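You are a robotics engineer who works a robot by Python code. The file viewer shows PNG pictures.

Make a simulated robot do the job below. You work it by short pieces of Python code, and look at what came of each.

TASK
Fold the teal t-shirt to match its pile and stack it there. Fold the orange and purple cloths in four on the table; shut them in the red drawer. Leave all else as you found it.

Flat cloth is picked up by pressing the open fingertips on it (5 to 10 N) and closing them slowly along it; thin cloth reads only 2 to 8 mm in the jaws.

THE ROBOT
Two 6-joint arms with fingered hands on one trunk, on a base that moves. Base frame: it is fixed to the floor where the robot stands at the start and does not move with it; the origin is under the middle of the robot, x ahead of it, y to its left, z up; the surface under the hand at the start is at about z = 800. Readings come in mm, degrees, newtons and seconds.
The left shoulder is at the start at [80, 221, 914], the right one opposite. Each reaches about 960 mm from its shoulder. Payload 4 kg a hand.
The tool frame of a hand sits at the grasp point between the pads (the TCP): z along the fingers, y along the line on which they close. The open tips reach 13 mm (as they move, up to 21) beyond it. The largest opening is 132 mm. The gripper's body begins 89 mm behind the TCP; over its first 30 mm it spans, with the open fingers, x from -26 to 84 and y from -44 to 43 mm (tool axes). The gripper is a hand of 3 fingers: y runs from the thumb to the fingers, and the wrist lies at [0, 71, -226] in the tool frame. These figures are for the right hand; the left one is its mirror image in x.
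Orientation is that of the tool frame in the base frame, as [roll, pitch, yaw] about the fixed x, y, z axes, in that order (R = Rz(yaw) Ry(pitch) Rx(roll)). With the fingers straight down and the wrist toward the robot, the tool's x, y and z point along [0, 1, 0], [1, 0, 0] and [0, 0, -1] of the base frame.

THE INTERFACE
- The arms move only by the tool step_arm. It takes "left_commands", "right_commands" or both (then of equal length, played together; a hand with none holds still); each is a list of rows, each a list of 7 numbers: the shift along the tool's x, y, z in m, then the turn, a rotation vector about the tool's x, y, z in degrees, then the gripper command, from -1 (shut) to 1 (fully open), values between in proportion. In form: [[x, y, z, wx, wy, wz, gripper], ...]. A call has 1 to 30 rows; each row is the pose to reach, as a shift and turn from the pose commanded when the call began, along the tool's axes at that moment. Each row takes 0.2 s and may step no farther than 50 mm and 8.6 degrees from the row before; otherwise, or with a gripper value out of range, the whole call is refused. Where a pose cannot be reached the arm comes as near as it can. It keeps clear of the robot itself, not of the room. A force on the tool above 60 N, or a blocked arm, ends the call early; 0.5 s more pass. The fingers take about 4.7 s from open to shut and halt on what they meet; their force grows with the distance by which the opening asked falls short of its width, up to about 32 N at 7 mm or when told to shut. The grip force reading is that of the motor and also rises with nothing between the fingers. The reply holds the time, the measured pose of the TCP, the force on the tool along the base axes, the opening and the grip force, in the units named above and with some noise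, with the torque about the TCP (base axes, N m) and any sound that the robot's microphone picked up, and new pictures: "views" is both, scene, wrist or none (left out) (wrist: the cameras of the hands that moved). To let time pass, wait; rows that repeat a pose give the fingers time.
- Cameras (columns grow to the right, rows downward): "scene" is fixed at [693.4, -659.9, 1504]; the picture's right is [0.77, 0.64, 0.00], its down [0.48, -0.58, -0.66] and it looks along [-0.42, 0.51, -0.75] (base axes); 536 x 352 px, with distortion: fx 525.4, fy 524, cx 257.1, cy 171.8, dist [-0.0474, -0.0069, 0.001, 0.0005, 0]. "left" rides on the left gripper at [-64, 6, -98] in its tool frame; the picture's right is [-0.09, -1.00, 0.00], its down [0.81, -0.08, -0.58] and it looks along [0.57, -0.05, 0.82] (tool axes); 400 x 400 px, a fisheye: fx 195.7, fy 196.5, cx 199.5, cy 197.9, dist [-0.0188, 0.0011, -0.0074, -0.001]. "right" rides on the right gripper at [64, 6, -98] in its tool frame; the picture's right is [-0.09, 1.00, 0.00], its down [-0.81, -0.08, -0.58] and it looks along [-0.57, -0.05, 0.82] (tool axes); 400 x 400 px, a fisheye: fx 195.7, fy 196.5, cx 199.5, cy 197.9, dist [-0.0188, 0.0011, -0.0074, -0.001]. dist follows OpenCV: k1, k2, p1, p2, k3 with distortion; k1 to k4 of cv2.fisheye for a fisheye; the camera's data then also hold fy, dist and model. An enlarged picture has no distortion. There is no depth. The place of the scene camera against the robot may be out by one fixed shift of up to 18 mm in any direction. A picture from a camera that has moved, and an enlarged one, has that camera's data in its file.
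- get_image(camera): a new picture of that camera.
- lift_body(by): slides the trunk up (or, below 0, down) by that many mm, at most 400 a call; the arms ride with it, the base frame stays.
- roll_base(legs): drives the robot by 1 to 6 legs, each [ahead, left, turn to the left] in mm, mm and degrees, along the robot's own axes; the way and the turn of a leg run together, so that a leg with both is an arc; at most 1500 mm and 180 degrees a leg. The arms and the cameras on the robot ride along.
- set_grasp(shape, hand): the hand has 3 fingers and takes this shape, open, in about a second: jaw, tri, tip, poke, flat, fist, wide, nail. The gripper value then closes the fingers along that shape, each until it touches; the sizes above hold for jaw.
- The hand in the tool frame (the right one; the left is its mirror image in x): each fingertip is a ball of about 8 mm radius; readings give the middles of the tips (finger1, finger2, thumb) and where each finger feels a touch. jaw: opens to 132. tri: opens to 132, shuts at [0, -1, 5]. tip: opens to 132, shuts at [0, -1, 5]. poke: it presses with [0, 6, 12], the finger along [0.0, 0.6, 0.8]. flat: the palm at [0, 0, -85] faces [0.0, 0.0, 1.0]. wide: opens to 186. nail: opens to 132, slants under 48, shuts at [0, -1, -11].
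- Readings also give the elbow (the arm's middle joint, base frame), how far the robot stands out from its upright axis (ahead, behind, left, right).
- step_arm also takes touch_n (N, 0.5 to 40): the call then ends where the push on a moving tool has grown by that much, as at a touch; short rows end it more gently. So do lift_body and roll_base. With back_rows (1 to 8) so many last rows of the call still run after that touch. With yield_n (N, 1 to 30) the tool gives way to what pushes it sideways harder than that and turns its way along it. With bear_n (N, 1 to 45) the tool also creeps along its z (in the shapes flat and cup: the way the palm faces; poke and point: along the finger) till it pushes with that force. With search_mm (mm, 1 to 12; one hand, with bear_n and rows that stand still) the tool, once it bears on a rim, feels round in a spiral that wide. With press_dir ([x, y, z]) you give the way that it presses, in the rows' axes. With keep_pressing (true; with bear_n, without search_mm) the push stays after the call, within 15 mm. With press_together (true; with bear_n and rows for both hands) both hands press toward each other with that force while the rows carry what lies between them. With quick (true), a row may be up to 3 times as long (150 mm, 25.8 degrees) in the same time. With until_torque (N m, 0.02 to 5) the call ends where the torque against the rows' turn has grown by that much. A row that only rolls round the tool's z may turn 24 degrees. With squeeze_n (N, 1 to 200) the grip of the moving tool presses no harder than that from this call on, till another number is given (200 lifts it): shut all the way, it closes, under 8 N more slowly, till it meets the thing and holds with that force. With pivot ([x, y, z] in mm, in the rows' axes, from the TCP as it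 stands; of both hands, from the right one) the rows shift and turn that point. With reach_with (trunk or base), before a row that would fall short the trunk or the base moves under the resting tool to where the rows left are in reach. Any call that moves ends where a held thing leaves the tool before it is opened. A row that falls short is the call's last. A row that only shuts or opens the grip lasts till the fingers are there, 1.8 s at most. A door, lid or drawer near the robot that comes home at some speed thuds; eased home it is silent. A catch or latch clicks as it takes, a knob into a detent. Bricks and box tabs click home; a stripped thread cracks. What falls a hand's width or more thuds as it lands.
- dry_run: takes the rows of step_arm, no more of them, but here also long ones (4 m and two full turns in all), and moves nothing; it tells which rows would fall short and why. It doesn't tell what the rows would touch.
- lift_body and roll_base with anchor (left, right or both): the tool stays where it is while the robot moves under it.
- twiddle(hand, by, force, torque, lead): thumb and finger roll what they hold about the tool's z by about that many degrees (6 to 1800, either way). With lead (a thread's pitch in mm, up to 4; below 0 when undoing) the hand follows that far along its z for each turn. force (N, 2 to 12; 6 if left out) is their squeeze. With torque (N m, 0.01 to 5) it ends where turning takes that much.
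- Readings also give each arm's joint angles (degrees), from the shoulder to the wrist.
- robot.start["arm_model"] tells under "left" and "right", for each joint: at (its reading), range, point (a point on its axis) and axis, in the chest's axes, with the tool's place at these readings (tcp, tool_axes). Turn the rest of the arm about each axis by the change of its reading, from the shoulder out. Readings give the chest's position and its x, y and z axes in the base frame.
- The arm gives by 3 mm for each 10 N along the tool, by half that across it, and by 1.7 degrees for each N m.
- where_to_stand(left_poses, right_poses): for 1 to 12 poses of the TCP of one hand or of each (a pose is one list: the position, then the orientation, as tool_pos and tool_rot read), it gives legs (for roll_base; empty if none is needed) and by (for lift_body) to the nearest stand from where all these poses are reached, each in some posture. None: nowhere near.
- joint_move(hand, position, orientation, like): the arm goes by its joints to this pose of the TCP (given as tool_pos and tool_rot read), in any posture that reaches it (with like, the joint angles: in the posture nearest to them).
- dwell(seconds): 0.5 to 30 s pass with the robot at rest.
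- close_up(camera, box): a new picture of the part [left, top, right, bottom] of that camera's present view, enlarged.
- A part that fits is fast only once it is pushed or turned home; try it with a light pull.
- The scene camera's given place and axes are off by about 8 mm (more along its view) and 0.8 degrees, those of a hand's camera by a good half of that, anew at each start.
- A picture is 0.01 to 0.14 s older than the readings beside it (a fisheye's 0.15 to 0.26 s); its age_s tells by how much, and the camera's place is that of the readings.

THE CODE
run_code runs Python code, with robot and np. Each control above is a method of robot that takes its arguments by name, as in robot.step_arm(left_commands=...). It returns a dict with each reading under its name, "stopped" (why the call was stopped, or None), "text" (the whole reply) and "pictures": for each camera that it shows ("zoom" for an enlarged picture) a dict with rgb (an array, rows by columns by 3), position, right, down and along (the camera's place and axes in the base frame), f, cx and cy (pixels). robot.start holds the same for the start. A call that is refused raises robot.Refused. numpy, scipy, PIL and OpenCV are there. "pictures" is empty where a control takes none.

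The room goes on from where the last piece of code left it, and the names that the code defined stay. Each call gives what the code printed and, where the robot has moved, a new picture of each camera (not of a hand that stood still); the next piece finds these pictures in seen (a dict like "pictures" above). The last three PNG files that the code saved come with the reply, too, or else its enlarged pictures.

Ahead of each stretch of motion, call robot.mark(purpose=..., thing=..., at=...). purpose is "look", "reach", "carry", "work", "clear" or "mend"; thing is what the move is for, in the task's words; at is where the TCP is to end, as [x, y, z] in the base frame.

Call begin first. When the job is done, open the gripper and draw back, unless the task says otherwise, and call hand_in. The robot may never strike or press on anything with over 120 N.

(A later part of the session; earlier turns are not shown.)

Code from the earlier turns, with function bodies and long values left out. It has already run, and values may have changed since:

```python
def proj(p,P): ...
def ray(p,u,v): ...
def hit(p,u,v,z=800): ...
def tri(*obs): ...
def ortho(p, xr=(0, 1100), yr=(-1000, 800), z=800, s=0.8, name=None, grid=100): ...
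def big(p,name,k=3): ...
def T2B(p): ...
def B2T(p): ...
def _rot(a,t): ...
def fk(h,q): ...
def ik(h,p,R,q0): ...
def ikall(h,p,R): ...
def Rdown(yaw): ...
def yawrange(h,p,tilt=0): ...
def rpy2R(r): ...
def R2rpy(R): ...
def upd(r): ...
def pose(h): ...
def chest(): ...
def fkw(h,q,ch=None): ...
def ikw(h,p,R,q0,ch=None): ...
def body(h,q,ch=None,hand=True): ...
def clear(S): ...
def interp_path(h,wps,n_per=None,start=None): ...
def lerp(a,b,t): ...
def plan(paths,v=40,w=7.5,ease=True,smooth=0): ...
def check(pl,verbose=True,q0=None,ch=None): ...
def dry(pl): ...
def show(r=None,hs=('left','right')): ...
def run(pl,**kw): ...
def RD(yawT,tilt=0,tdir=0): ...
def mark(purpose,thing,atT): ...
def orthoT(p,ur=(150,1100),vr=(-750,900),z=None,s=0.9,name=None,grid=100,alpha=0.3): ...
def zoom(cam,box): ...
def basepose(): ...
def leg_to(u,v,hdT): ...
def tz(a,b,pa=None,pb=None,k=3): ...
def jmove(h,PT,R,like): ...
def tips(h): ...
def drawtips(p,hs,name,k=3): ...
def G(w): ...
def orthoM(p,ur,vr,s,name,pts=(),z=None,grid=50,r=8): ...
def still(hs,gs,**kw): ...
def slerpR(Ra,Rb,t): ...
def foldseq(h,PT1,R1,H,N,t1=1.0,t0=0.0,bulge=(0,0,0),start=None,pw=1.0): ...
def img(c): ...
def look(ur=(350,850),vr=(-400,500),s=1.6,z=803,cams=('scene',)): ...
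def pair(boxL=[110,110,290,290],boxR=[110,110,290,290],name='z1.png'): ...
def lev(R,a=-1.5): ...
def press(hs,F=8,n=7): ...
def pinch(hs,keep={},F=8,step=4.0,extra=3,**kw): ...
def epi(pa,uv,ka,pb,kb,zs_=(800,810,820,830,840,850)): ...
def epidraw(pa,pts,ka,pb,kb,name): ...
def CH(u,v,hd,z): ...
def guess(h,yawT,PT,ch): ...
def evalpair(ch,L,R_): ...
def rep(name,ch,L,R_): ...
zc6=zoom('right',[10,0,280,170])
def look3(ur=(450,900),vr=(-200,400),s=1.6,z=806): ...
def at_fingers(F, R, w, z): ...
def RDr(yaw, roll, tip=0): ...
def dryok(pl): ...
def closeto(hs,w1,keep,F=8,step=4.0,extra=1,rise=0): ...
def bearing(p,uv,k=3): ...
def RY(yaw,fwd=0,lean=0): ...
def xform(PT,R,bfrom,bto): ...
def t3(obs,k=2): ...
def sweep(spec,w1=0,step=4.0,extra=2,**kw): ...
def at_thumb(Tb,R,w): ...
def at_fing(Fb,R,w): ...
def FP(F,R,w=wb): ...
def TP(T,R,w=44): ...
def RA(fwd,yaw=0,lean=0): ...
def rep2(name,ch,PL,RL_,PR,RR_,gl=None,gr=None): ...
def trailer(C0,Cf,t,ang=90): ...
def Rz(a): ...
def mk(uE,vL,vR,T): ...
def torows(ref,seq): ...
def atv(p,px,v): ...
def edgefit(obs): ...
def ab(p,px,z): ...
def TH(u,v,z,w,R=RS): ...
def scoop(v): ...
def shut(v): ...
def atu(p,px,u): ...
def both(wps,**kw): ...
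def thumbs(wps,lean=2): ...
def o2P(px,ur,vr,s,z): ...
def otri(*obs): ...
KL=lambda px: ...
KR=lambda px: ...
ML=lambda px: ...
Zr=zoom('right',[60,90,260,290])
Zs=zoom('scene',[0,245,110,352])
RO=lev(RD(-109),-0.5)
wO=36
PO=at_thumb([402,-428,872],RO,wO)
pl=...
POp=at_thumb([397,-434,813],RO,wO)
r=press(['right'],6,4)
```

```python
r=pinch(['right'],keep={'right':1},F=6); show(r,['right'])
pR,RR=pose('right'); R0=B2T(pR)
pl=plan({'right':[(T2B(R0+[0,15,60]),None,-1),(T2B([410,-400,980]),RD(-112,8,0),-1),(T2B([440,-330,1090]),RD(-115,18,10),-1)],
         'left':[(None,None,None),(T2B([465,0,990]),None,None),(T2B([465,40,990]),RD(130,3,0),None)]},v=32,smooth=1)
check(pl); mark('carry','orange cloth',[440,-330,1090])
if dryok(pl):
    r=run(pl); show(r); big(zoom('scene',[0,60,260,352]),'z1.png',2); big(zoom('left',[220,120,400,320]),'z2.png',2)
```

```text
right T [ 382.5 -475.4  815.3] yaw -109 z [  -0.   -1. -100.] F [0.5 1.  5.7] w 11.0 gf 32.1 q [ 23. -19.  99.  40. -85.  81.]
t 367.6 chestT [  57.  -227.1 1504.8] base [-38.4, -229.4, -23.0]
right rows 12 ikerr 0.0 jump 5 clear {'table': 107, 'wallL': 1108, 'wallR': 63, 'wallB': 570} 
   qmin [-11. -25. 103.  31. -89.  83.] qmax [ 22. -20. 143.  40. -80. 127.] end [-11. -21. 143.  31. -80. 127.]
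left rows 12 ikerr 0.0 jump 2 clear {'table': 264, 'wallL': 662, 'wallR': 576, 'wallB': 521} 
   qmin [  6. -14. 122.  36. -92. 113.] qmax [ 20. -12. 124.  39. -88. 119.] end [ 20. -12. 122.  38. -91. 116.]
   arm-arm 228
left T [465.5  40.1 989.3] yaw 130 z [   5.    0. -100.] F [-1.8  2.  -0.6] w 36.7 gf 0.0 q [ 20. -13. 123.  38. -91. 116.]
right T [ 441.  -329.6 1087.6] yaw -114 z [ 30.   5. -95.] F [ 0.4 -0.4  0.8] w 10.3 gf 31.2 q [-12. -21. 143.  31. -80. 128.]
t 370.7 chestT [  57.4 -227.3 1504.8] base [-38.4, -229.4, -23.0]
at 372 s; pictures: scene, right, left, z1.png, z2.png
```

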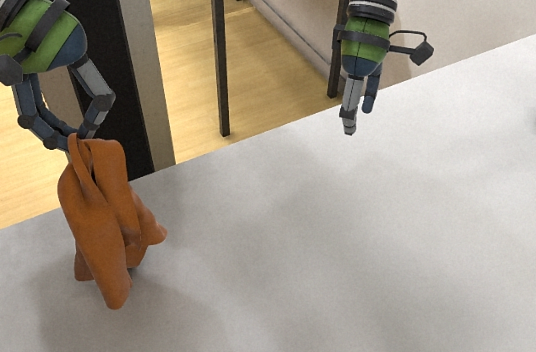

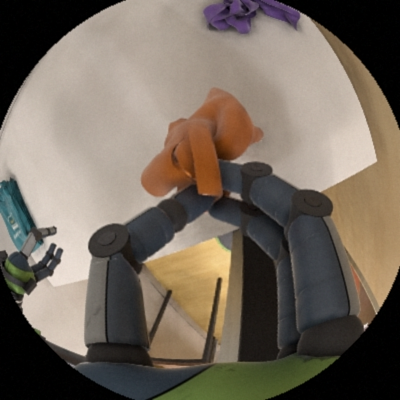

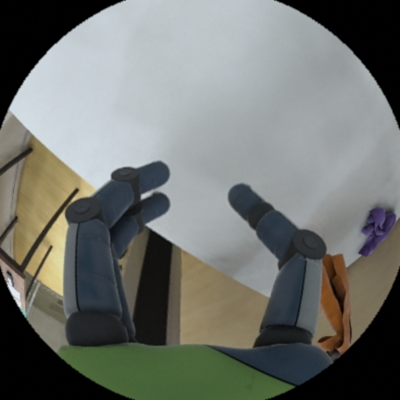

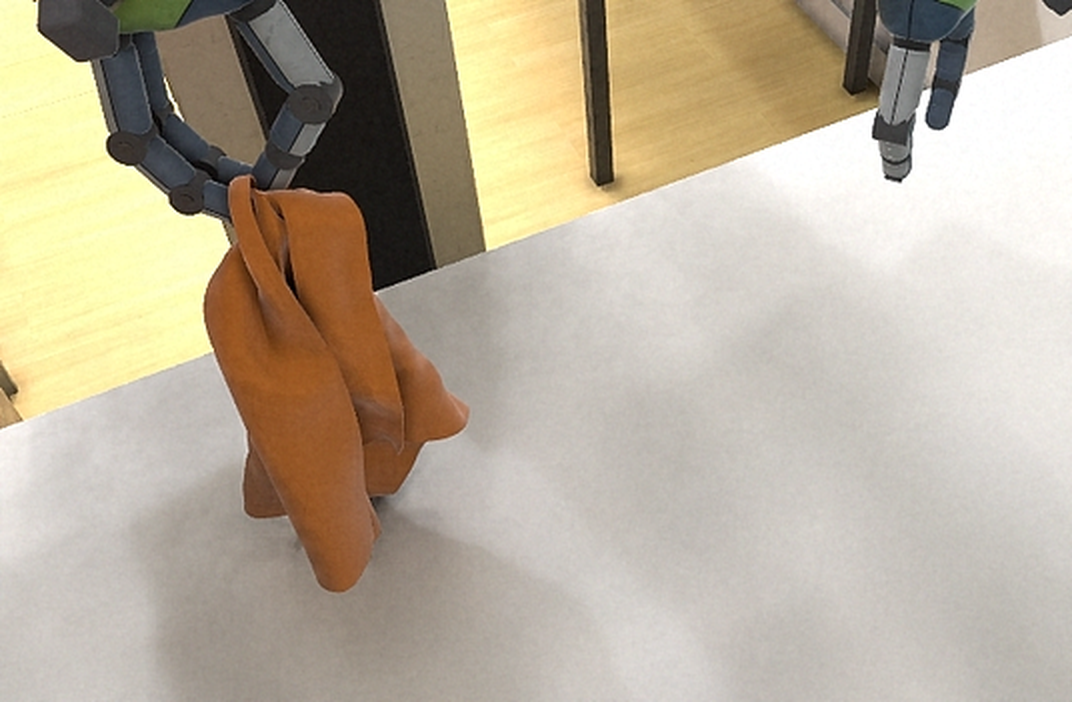

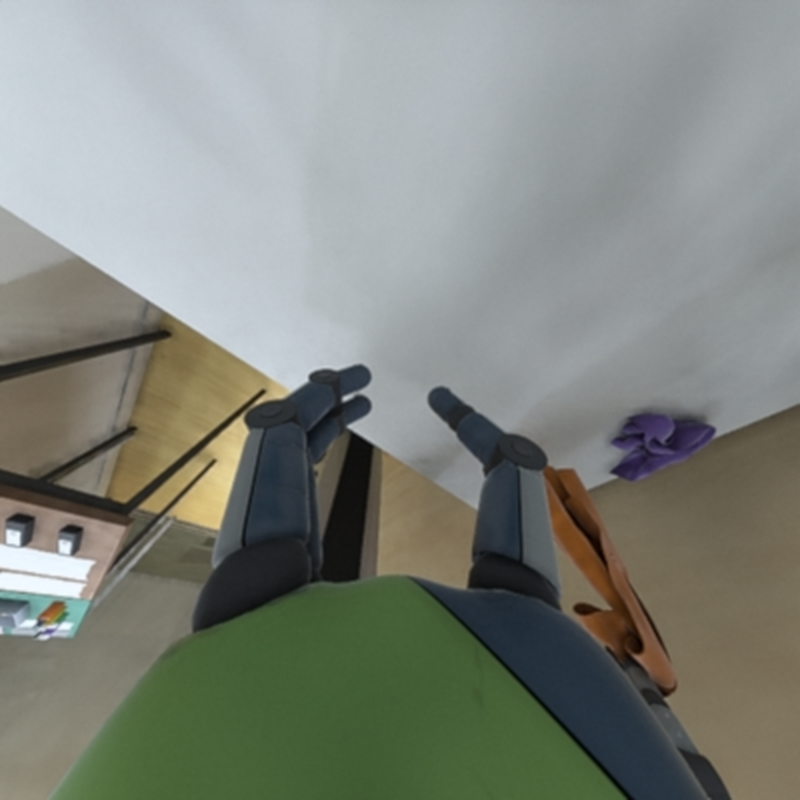

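```python
mark('carry','orange cloth',[430,-130,1088])
r=upd(robot.roll_base(legs=[leg_to(45,-30,0)])); show(r)
Q_s=zoom('scene',[130,30,350,300]); big(Q_s,'z1.png',2); big(zoom('right',[120,60,300,240]),'z2.png',2); big(zoom('left',[290,200,400,360]),'z3.png',2)
```

```text
left T [454.8 237.5 989.3] yaw 130 z [   5.   -0. -100.] F [-1.5  1.  -0.6] w 36.7 gf 0.2 q [ 20. -13. 123.  38. -91. 116.]
right T [ 430.9 -131.9 1087.3] yaw -114 z [ 30.   5. -95.] F [ 0.7 -0.1  0.6] w 10.3 gf 32.0 q [-12. -21. 143.  31. -80. 128.]
t 374.3 chestT [  47.2  -29.2 1504.9] base [26.8, -48.1, -23.2]
at 376 s; pictures: scene, right, left, z1.png, z2.png, z3.png
```

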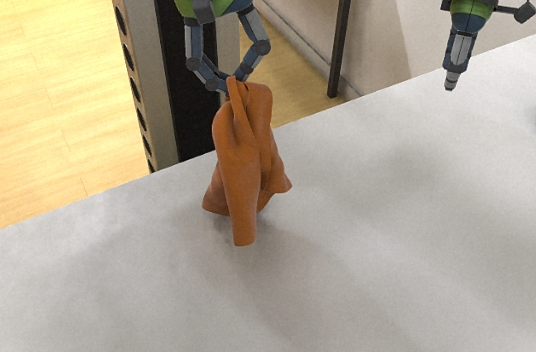

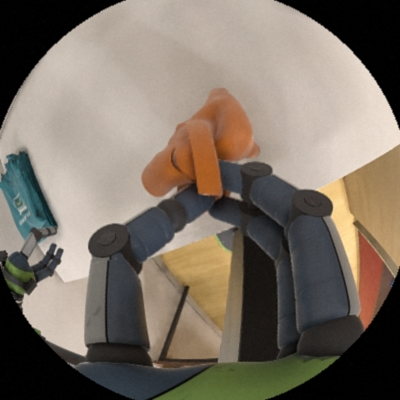

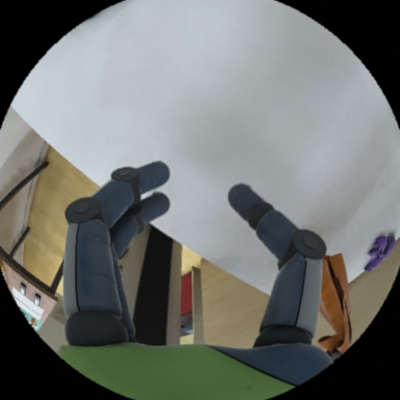

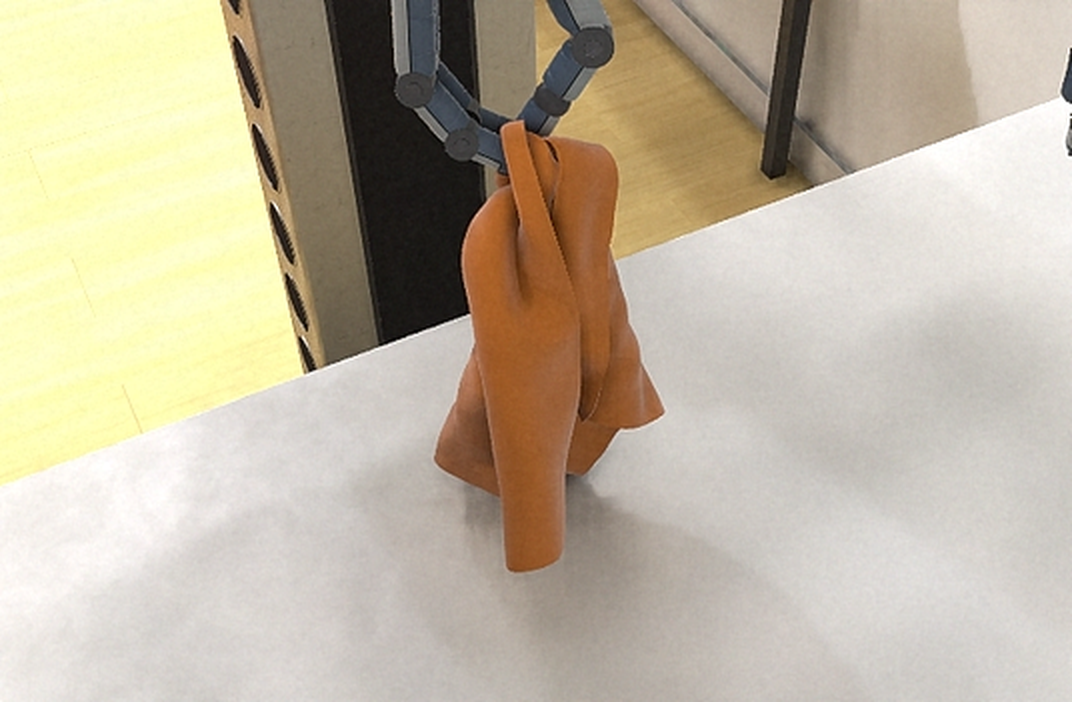

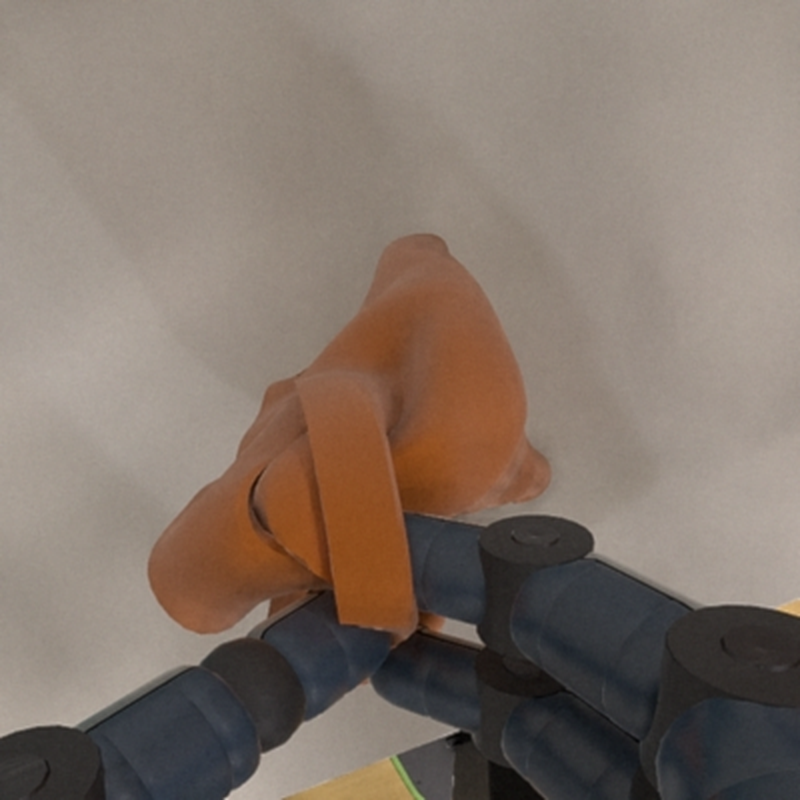

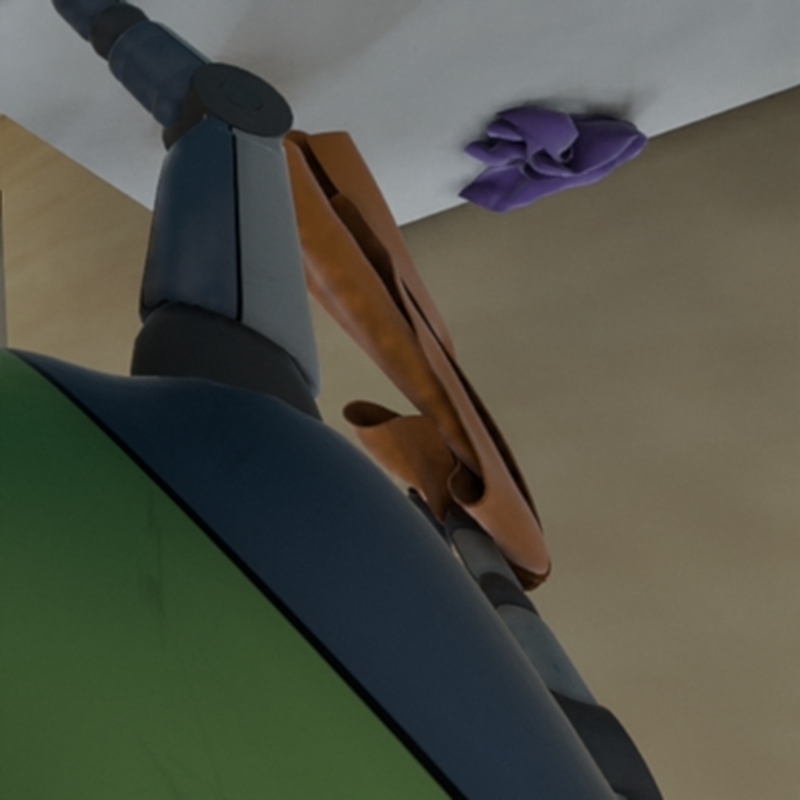

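```python
import inspect
big(img('scene'),'s.png',2); big(img('right'),'r.png',2); big(img('left'),'l.png',2)
```

```text
at 376 s; pictures: s.png, r.png, l.png
```

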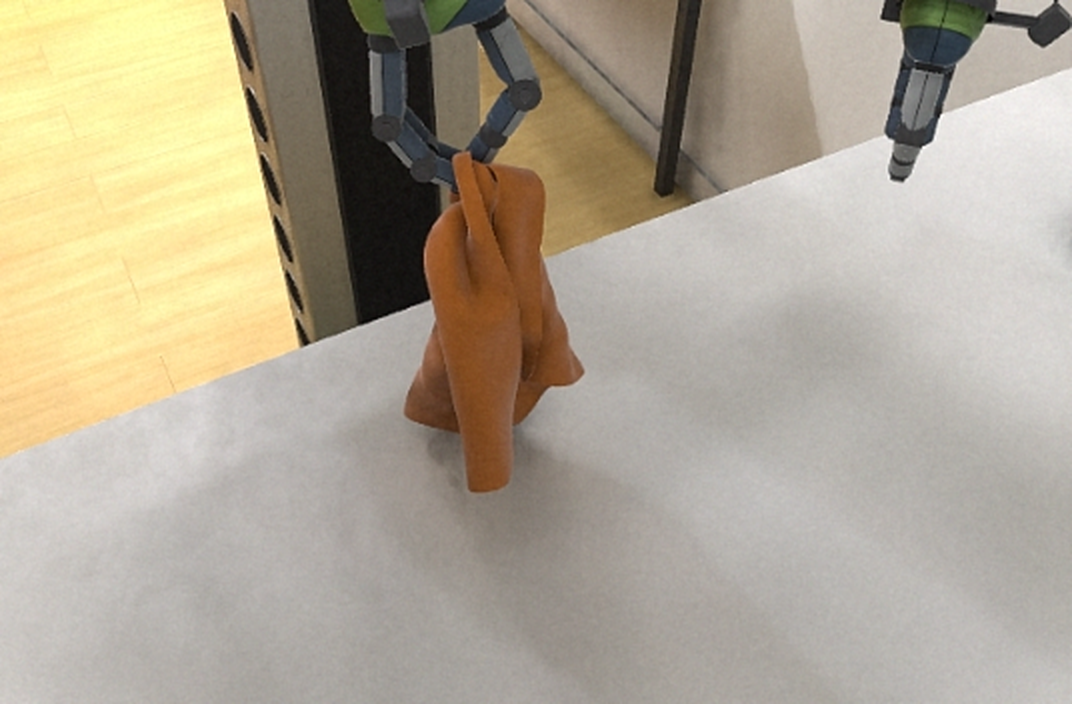

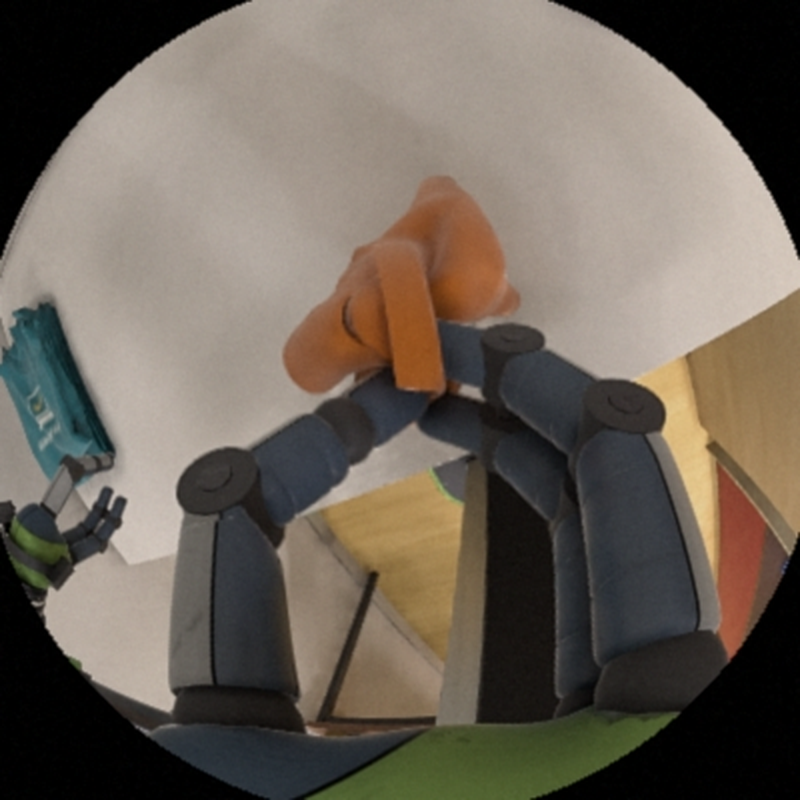

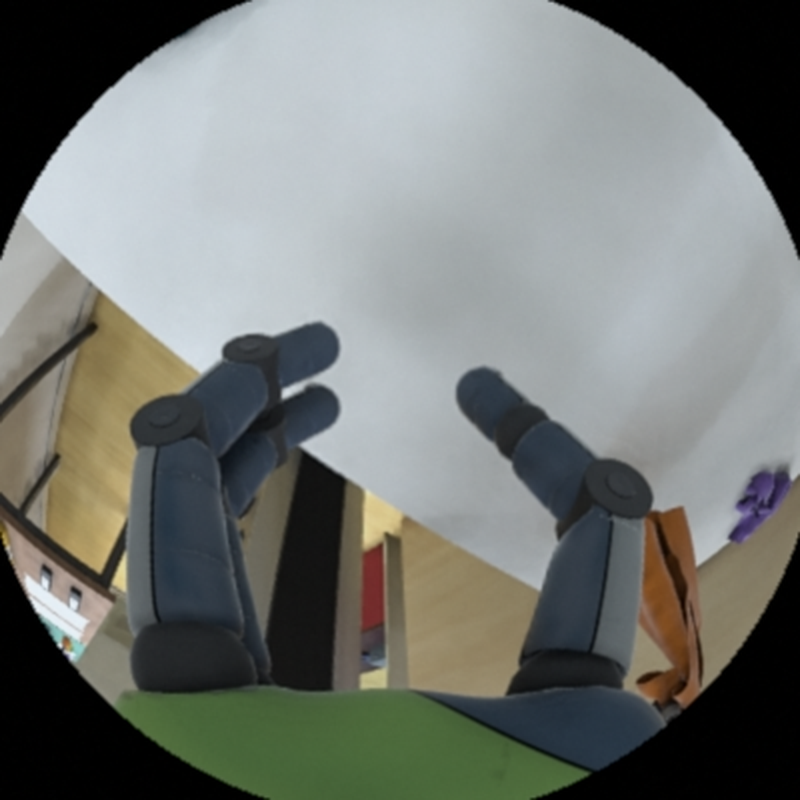

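```python
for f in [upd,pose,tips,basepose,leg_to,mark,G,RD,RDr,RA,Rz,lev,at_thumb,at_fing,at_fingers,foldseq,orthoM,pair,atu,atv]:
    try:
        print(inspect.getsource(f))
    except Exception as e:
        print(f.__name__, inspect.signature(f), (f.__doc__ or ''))
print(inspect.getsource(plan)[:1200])
show()
zs=zoom('scene',[170,50,330,260]); big(zs,'a.png',2)
zl=zoom('left',[280,230,400,380]); big(zl,'b.png',2)
zr=zoom('right',[120,70,280,230]); big(zr,'c.png',2)
```

```text
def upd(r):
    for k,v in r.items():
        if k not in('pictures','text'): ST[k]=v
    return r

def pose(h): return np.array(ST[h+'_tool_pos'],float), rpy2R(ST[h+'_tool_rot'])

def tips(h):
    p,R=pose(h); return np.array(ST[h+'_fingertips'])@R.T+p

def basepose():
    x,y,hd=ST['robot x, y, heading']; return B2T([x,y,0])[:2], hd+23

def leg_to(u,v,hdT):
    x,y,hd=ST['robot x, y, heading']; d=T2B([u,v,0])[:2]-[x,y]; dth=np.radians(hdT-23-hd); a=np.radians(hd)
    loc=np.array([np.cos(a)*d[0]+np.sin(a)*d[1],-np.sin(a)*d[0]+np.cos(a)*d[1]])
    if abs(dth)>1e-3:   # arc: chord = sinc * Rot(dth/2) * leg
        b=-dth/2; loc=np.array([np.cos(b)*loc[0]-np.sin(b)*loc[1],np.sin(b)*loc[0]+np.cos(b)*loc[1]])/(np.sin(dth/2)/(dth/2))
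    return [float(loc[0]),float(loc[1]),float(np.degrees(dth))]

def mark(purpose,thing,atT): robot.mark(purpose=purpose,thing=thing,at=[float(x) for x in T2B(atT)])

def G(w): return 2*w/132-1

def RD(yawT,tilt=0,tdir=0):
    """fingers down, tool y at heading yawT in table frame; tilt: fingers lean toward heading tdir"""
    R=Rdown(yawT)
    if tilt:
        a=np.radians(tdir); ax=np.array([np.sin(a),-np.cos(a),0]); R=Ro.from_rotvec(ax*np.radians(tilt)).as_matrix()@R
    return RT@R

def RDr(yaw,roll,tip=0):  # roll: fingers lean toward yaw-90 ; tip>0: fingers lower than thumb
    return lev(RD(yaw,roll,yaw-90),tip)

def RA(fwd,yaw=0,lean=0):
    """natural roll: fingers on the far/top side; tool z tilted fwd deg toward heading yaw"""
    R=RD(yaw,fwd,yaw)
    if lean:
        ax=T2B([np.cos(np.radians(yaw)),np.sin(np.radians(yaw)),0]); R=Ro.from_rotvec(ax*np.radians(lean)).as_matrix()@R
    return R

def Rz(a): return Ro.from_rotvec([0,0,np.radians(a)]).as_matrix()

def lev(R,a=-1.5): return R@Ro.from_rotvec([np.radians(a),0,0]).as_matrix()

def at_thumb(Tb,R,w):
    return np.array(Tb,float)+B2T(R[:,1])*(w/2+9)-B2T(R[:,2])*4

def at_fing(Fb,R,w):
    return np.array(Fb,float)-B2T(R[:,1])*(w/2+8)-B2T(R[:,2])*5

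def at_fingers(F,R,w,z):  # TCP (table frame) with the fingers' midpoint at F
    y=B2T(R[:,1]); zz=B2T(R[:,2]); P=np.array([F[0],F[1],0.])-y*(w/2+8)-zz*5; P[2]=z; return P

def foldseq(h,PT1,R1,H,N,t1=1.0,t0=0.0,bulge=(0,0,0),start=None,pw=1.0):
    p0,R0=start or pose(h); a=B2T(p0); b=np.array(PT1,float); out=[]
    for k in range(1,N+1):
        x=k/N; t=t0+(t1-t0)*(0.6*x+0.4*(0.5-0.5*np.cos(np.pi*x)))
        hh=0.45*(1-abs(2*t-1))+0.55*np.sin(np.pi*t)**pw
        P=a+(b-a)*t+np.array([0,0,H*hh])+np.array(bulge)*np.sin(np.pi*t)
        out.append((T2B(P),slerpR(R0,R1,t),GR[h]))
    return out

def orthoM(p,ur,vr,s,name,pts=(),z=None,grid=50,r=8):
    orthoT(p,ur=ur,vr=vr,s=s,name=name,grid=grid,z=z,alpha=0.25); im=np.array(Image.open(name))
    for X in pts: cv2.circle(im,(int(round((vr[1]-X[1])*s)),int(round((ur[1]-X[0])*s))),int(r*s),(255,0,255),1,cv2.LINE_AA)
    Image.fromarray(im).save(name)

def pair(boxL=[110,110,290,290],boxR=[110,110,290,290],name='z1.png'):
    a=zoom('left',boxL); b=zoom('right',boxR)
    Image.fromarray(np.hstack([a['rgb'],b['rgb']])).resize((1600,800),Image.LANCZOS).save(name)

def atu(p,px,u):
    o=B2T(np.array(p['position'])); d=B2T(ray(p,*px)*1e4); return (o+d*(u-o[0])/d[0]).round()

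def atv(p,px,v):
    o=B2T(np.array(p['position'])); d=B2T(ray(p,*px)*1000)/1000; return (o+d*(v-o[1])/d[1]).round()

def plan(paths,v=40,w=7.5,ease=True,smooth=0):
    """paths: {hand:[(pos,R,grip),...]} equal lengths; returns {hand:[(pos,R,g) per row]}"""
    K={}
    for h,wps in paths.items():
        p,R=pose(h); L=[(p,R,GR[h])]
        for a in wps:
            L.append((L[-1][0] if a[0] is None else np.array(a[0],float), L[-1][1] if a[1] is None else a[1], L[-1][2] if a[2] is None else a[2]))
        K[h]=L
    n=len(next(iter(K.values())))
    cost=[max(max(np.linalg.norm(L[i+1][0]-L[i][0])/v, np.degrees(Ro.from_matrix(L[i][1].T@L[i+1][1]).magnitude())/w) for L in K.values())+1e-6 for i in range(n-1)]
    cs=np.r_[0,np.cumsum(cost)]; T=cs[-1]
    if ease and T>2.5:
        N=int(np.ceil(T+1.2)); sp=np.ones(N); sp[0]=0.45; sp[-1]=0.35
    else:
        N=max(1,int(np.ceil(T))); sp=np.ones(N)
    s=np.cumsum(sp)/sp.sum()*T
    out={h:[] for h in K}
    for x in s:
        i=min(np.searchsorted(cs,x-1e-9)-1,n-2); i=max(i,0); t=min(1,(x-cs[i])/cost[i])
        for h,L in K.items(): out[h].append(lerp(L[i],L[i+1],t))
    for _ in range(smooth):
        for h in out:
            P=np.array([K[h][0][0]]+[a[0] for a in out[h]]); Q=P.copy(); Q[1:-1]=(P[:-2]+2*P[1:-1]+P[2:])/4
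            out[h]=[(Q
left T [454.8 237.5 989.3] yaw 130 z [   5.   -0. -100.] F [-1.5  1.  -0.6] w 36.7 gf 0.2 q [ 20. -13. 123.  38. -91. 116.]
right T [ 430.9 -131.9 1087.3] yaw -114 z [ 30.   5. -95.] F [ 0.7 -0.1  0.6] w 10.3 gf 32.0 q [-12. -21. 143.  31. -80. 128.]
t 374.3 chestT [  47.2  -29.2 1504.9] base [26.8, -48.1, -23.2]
at 376 s; pictures: a.png, b.png, c.png
```

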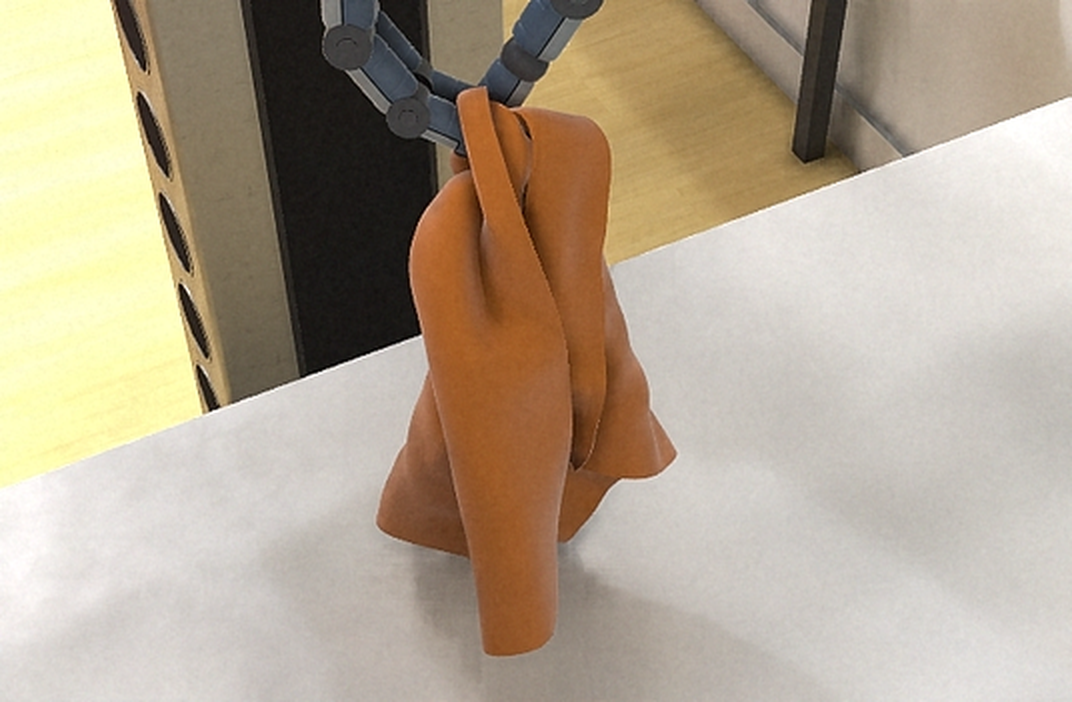

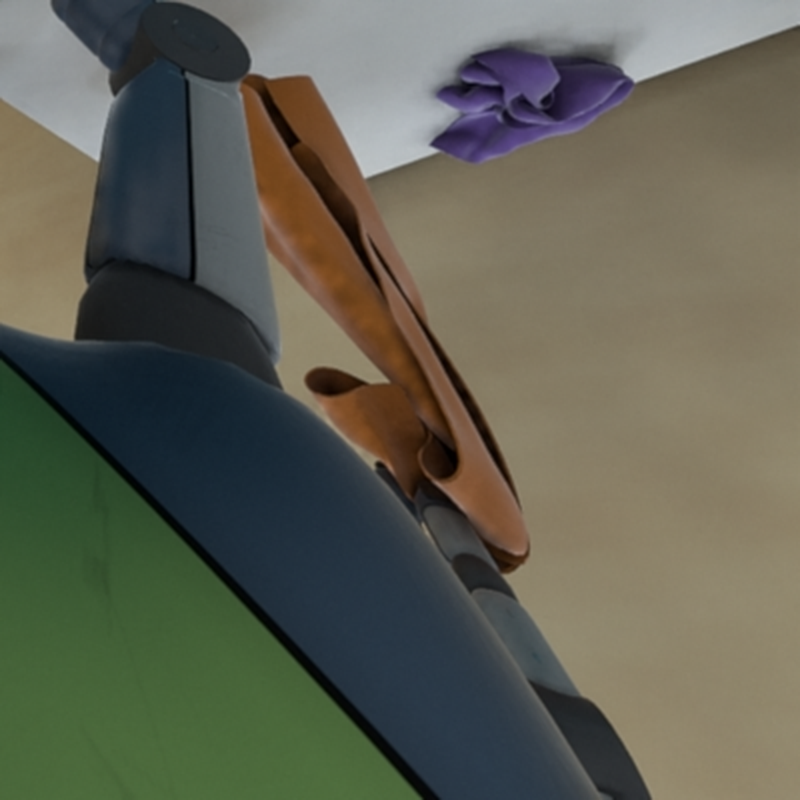

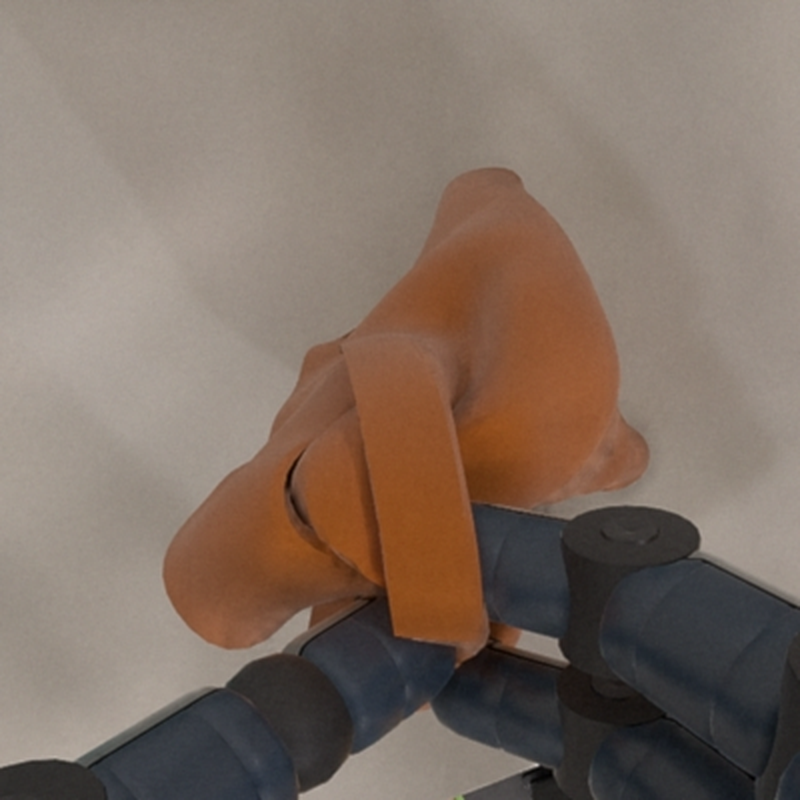

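```python
R1=RD(-112,15,0); R2=RD(-112,0,0)
pl=plan({'right':[(T2B([540,-90,1105]),R1,None),(T2B([650,-50,1100]),R1,None),(T2B([640,-50,1040]),R1,None),(T2B([560,-50,965]),RD(-112,8,0),None),(T2B([440,-50,875]),R2,None),(T2B([385,-50,838]),R2,None)]},v=34,smooth=1)
check(pl); print(dryok(pl))
```

```text
right rows 20 ikerr 0.0 jump 6 clear {'table': 112, 'wallL': 821, 'wallR': 313, 'wallB': 361} 
   qmin [-30. -17. 100.  27. -88. 127.] qmax [-12.  16. 140.  30. -55. 132.] end [-30. -16. 100.  29. -55. 131.]
True
at 376 s; pictures: scene
```

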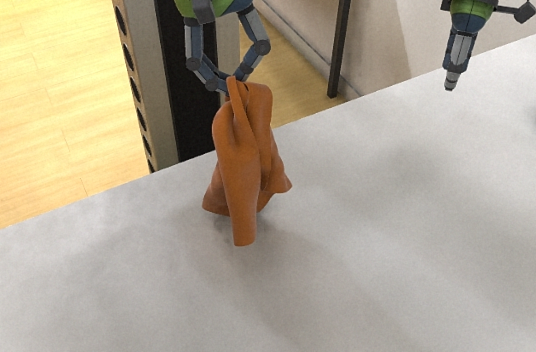

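```python
mark('carry','orange cloth',[385,-50,838]); r=run(pl); show(r)
look3(ur=(280,780),vr=(-300,250),s=1.6,z=808)
big(img('scene'),'s.png',2)
```

```text
left T [454.9 236.  989.7] yaw 130 z [   5.    0. -100.] F [-2.   1.6 -0.6] w 36.7 gf 0.1 q [ 20. -13. 123.  38. -91. 116.]
right T [384.9 -51.  838.4] yaw -112 z [   0.    0. -100.] F [ 0.2 -0.6  0.5] w 10.3 gf 32.2 q [-30. -16. 101.  29. -54. 131.]
t 381.0 chestT [  47.2  -31.3 1504.9] base [26.7, -48.2, -23.2]
at 381 s; pictures: scene, right, o2.png, o3.png, s.png
```

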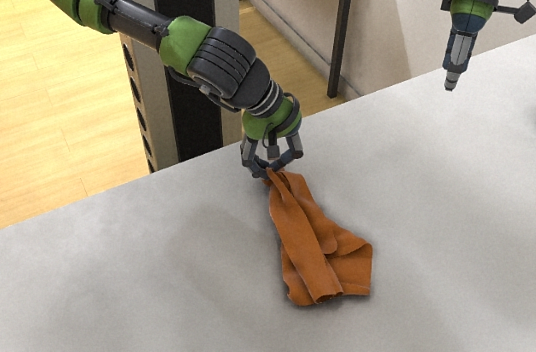

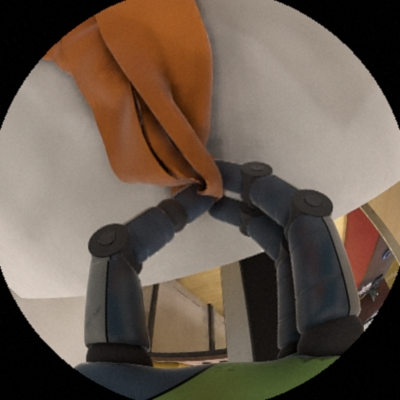

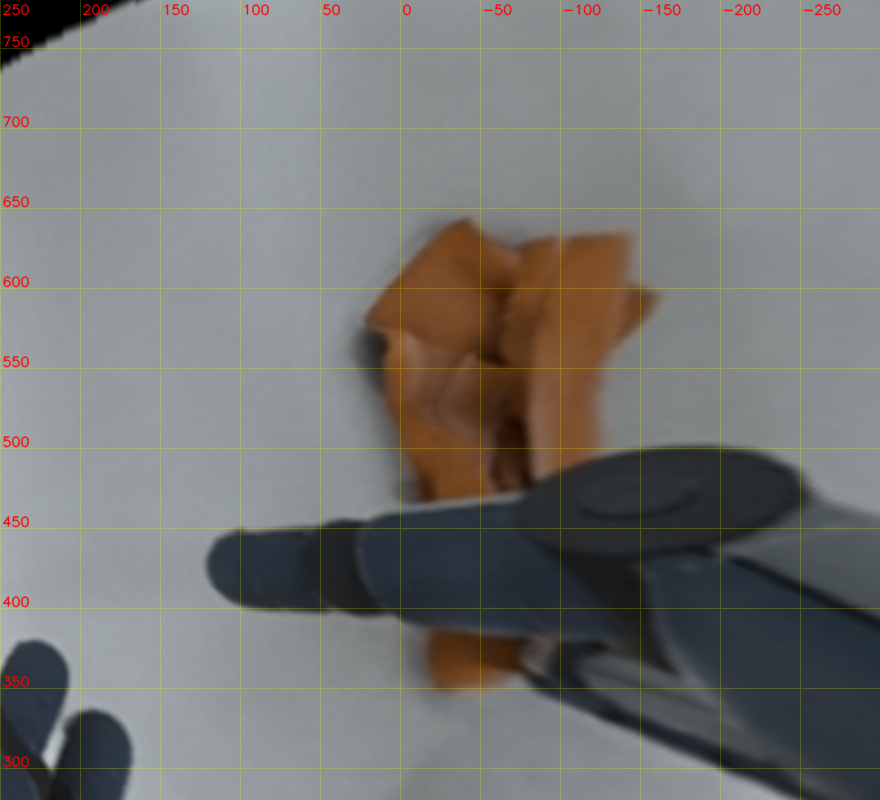

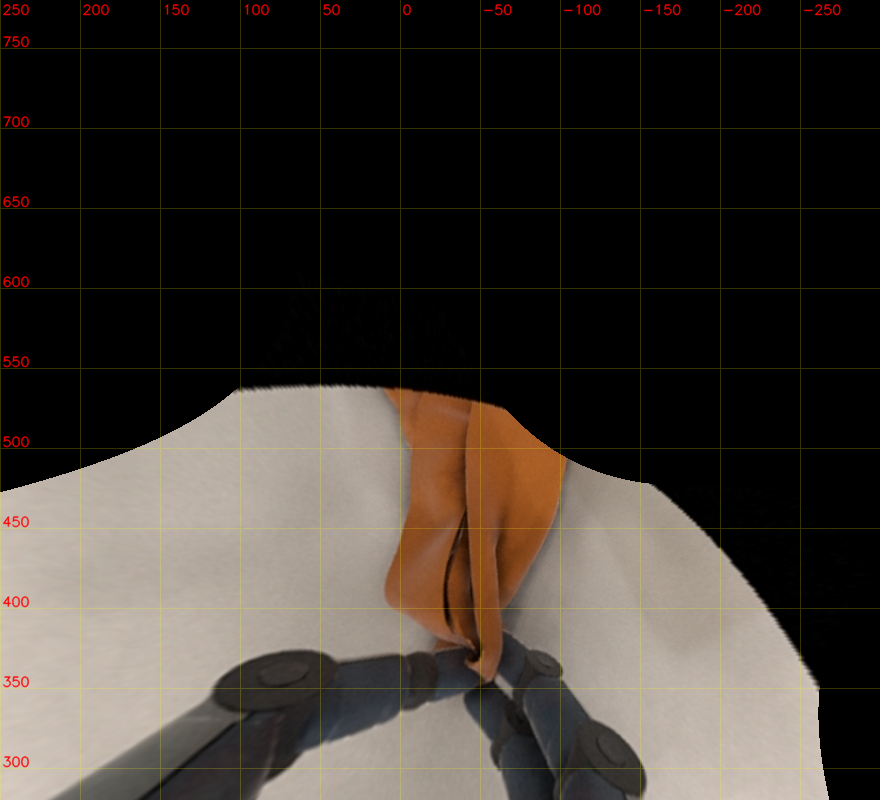

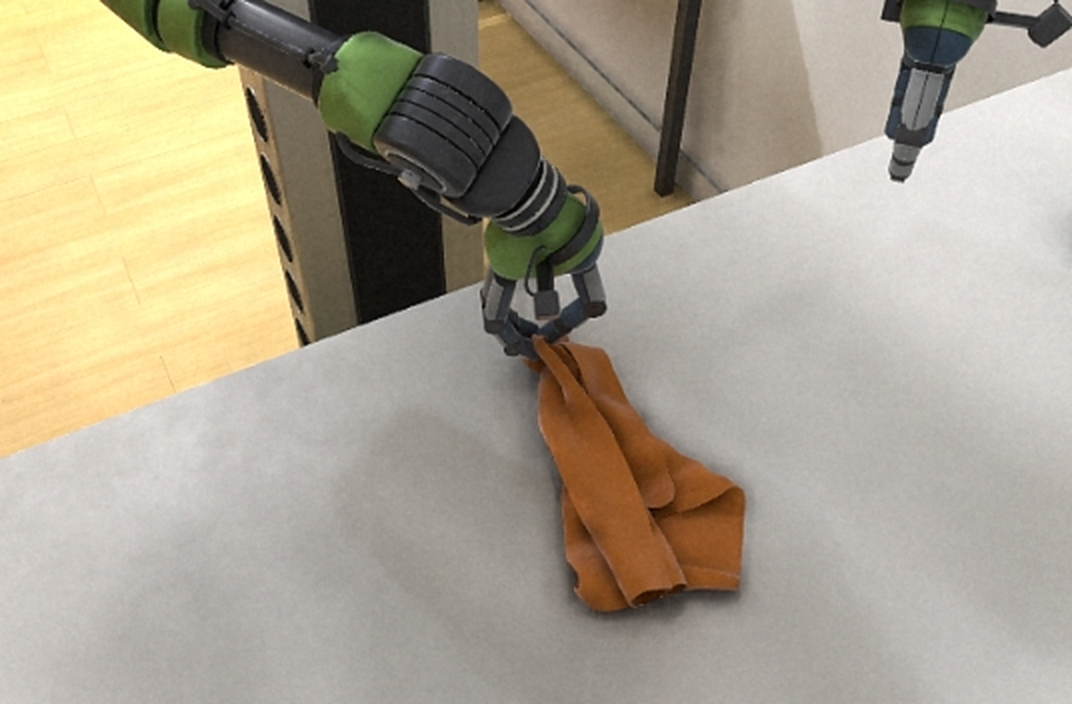

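```python
zs=zoom('scene',[240,160,400,320]); big(zs,'a.png',3)
zs2=zoom('scene',[275,225,385,315]); big(zs2,'b.png',3)
zl=zoom('left',[290,120,400,230]); big(zl,'c.png',2)
print(zs['rgb'].shape)
```

```text
(351, 536, 3)
at 381 s; pictures: a.png, b.png, c.png
```

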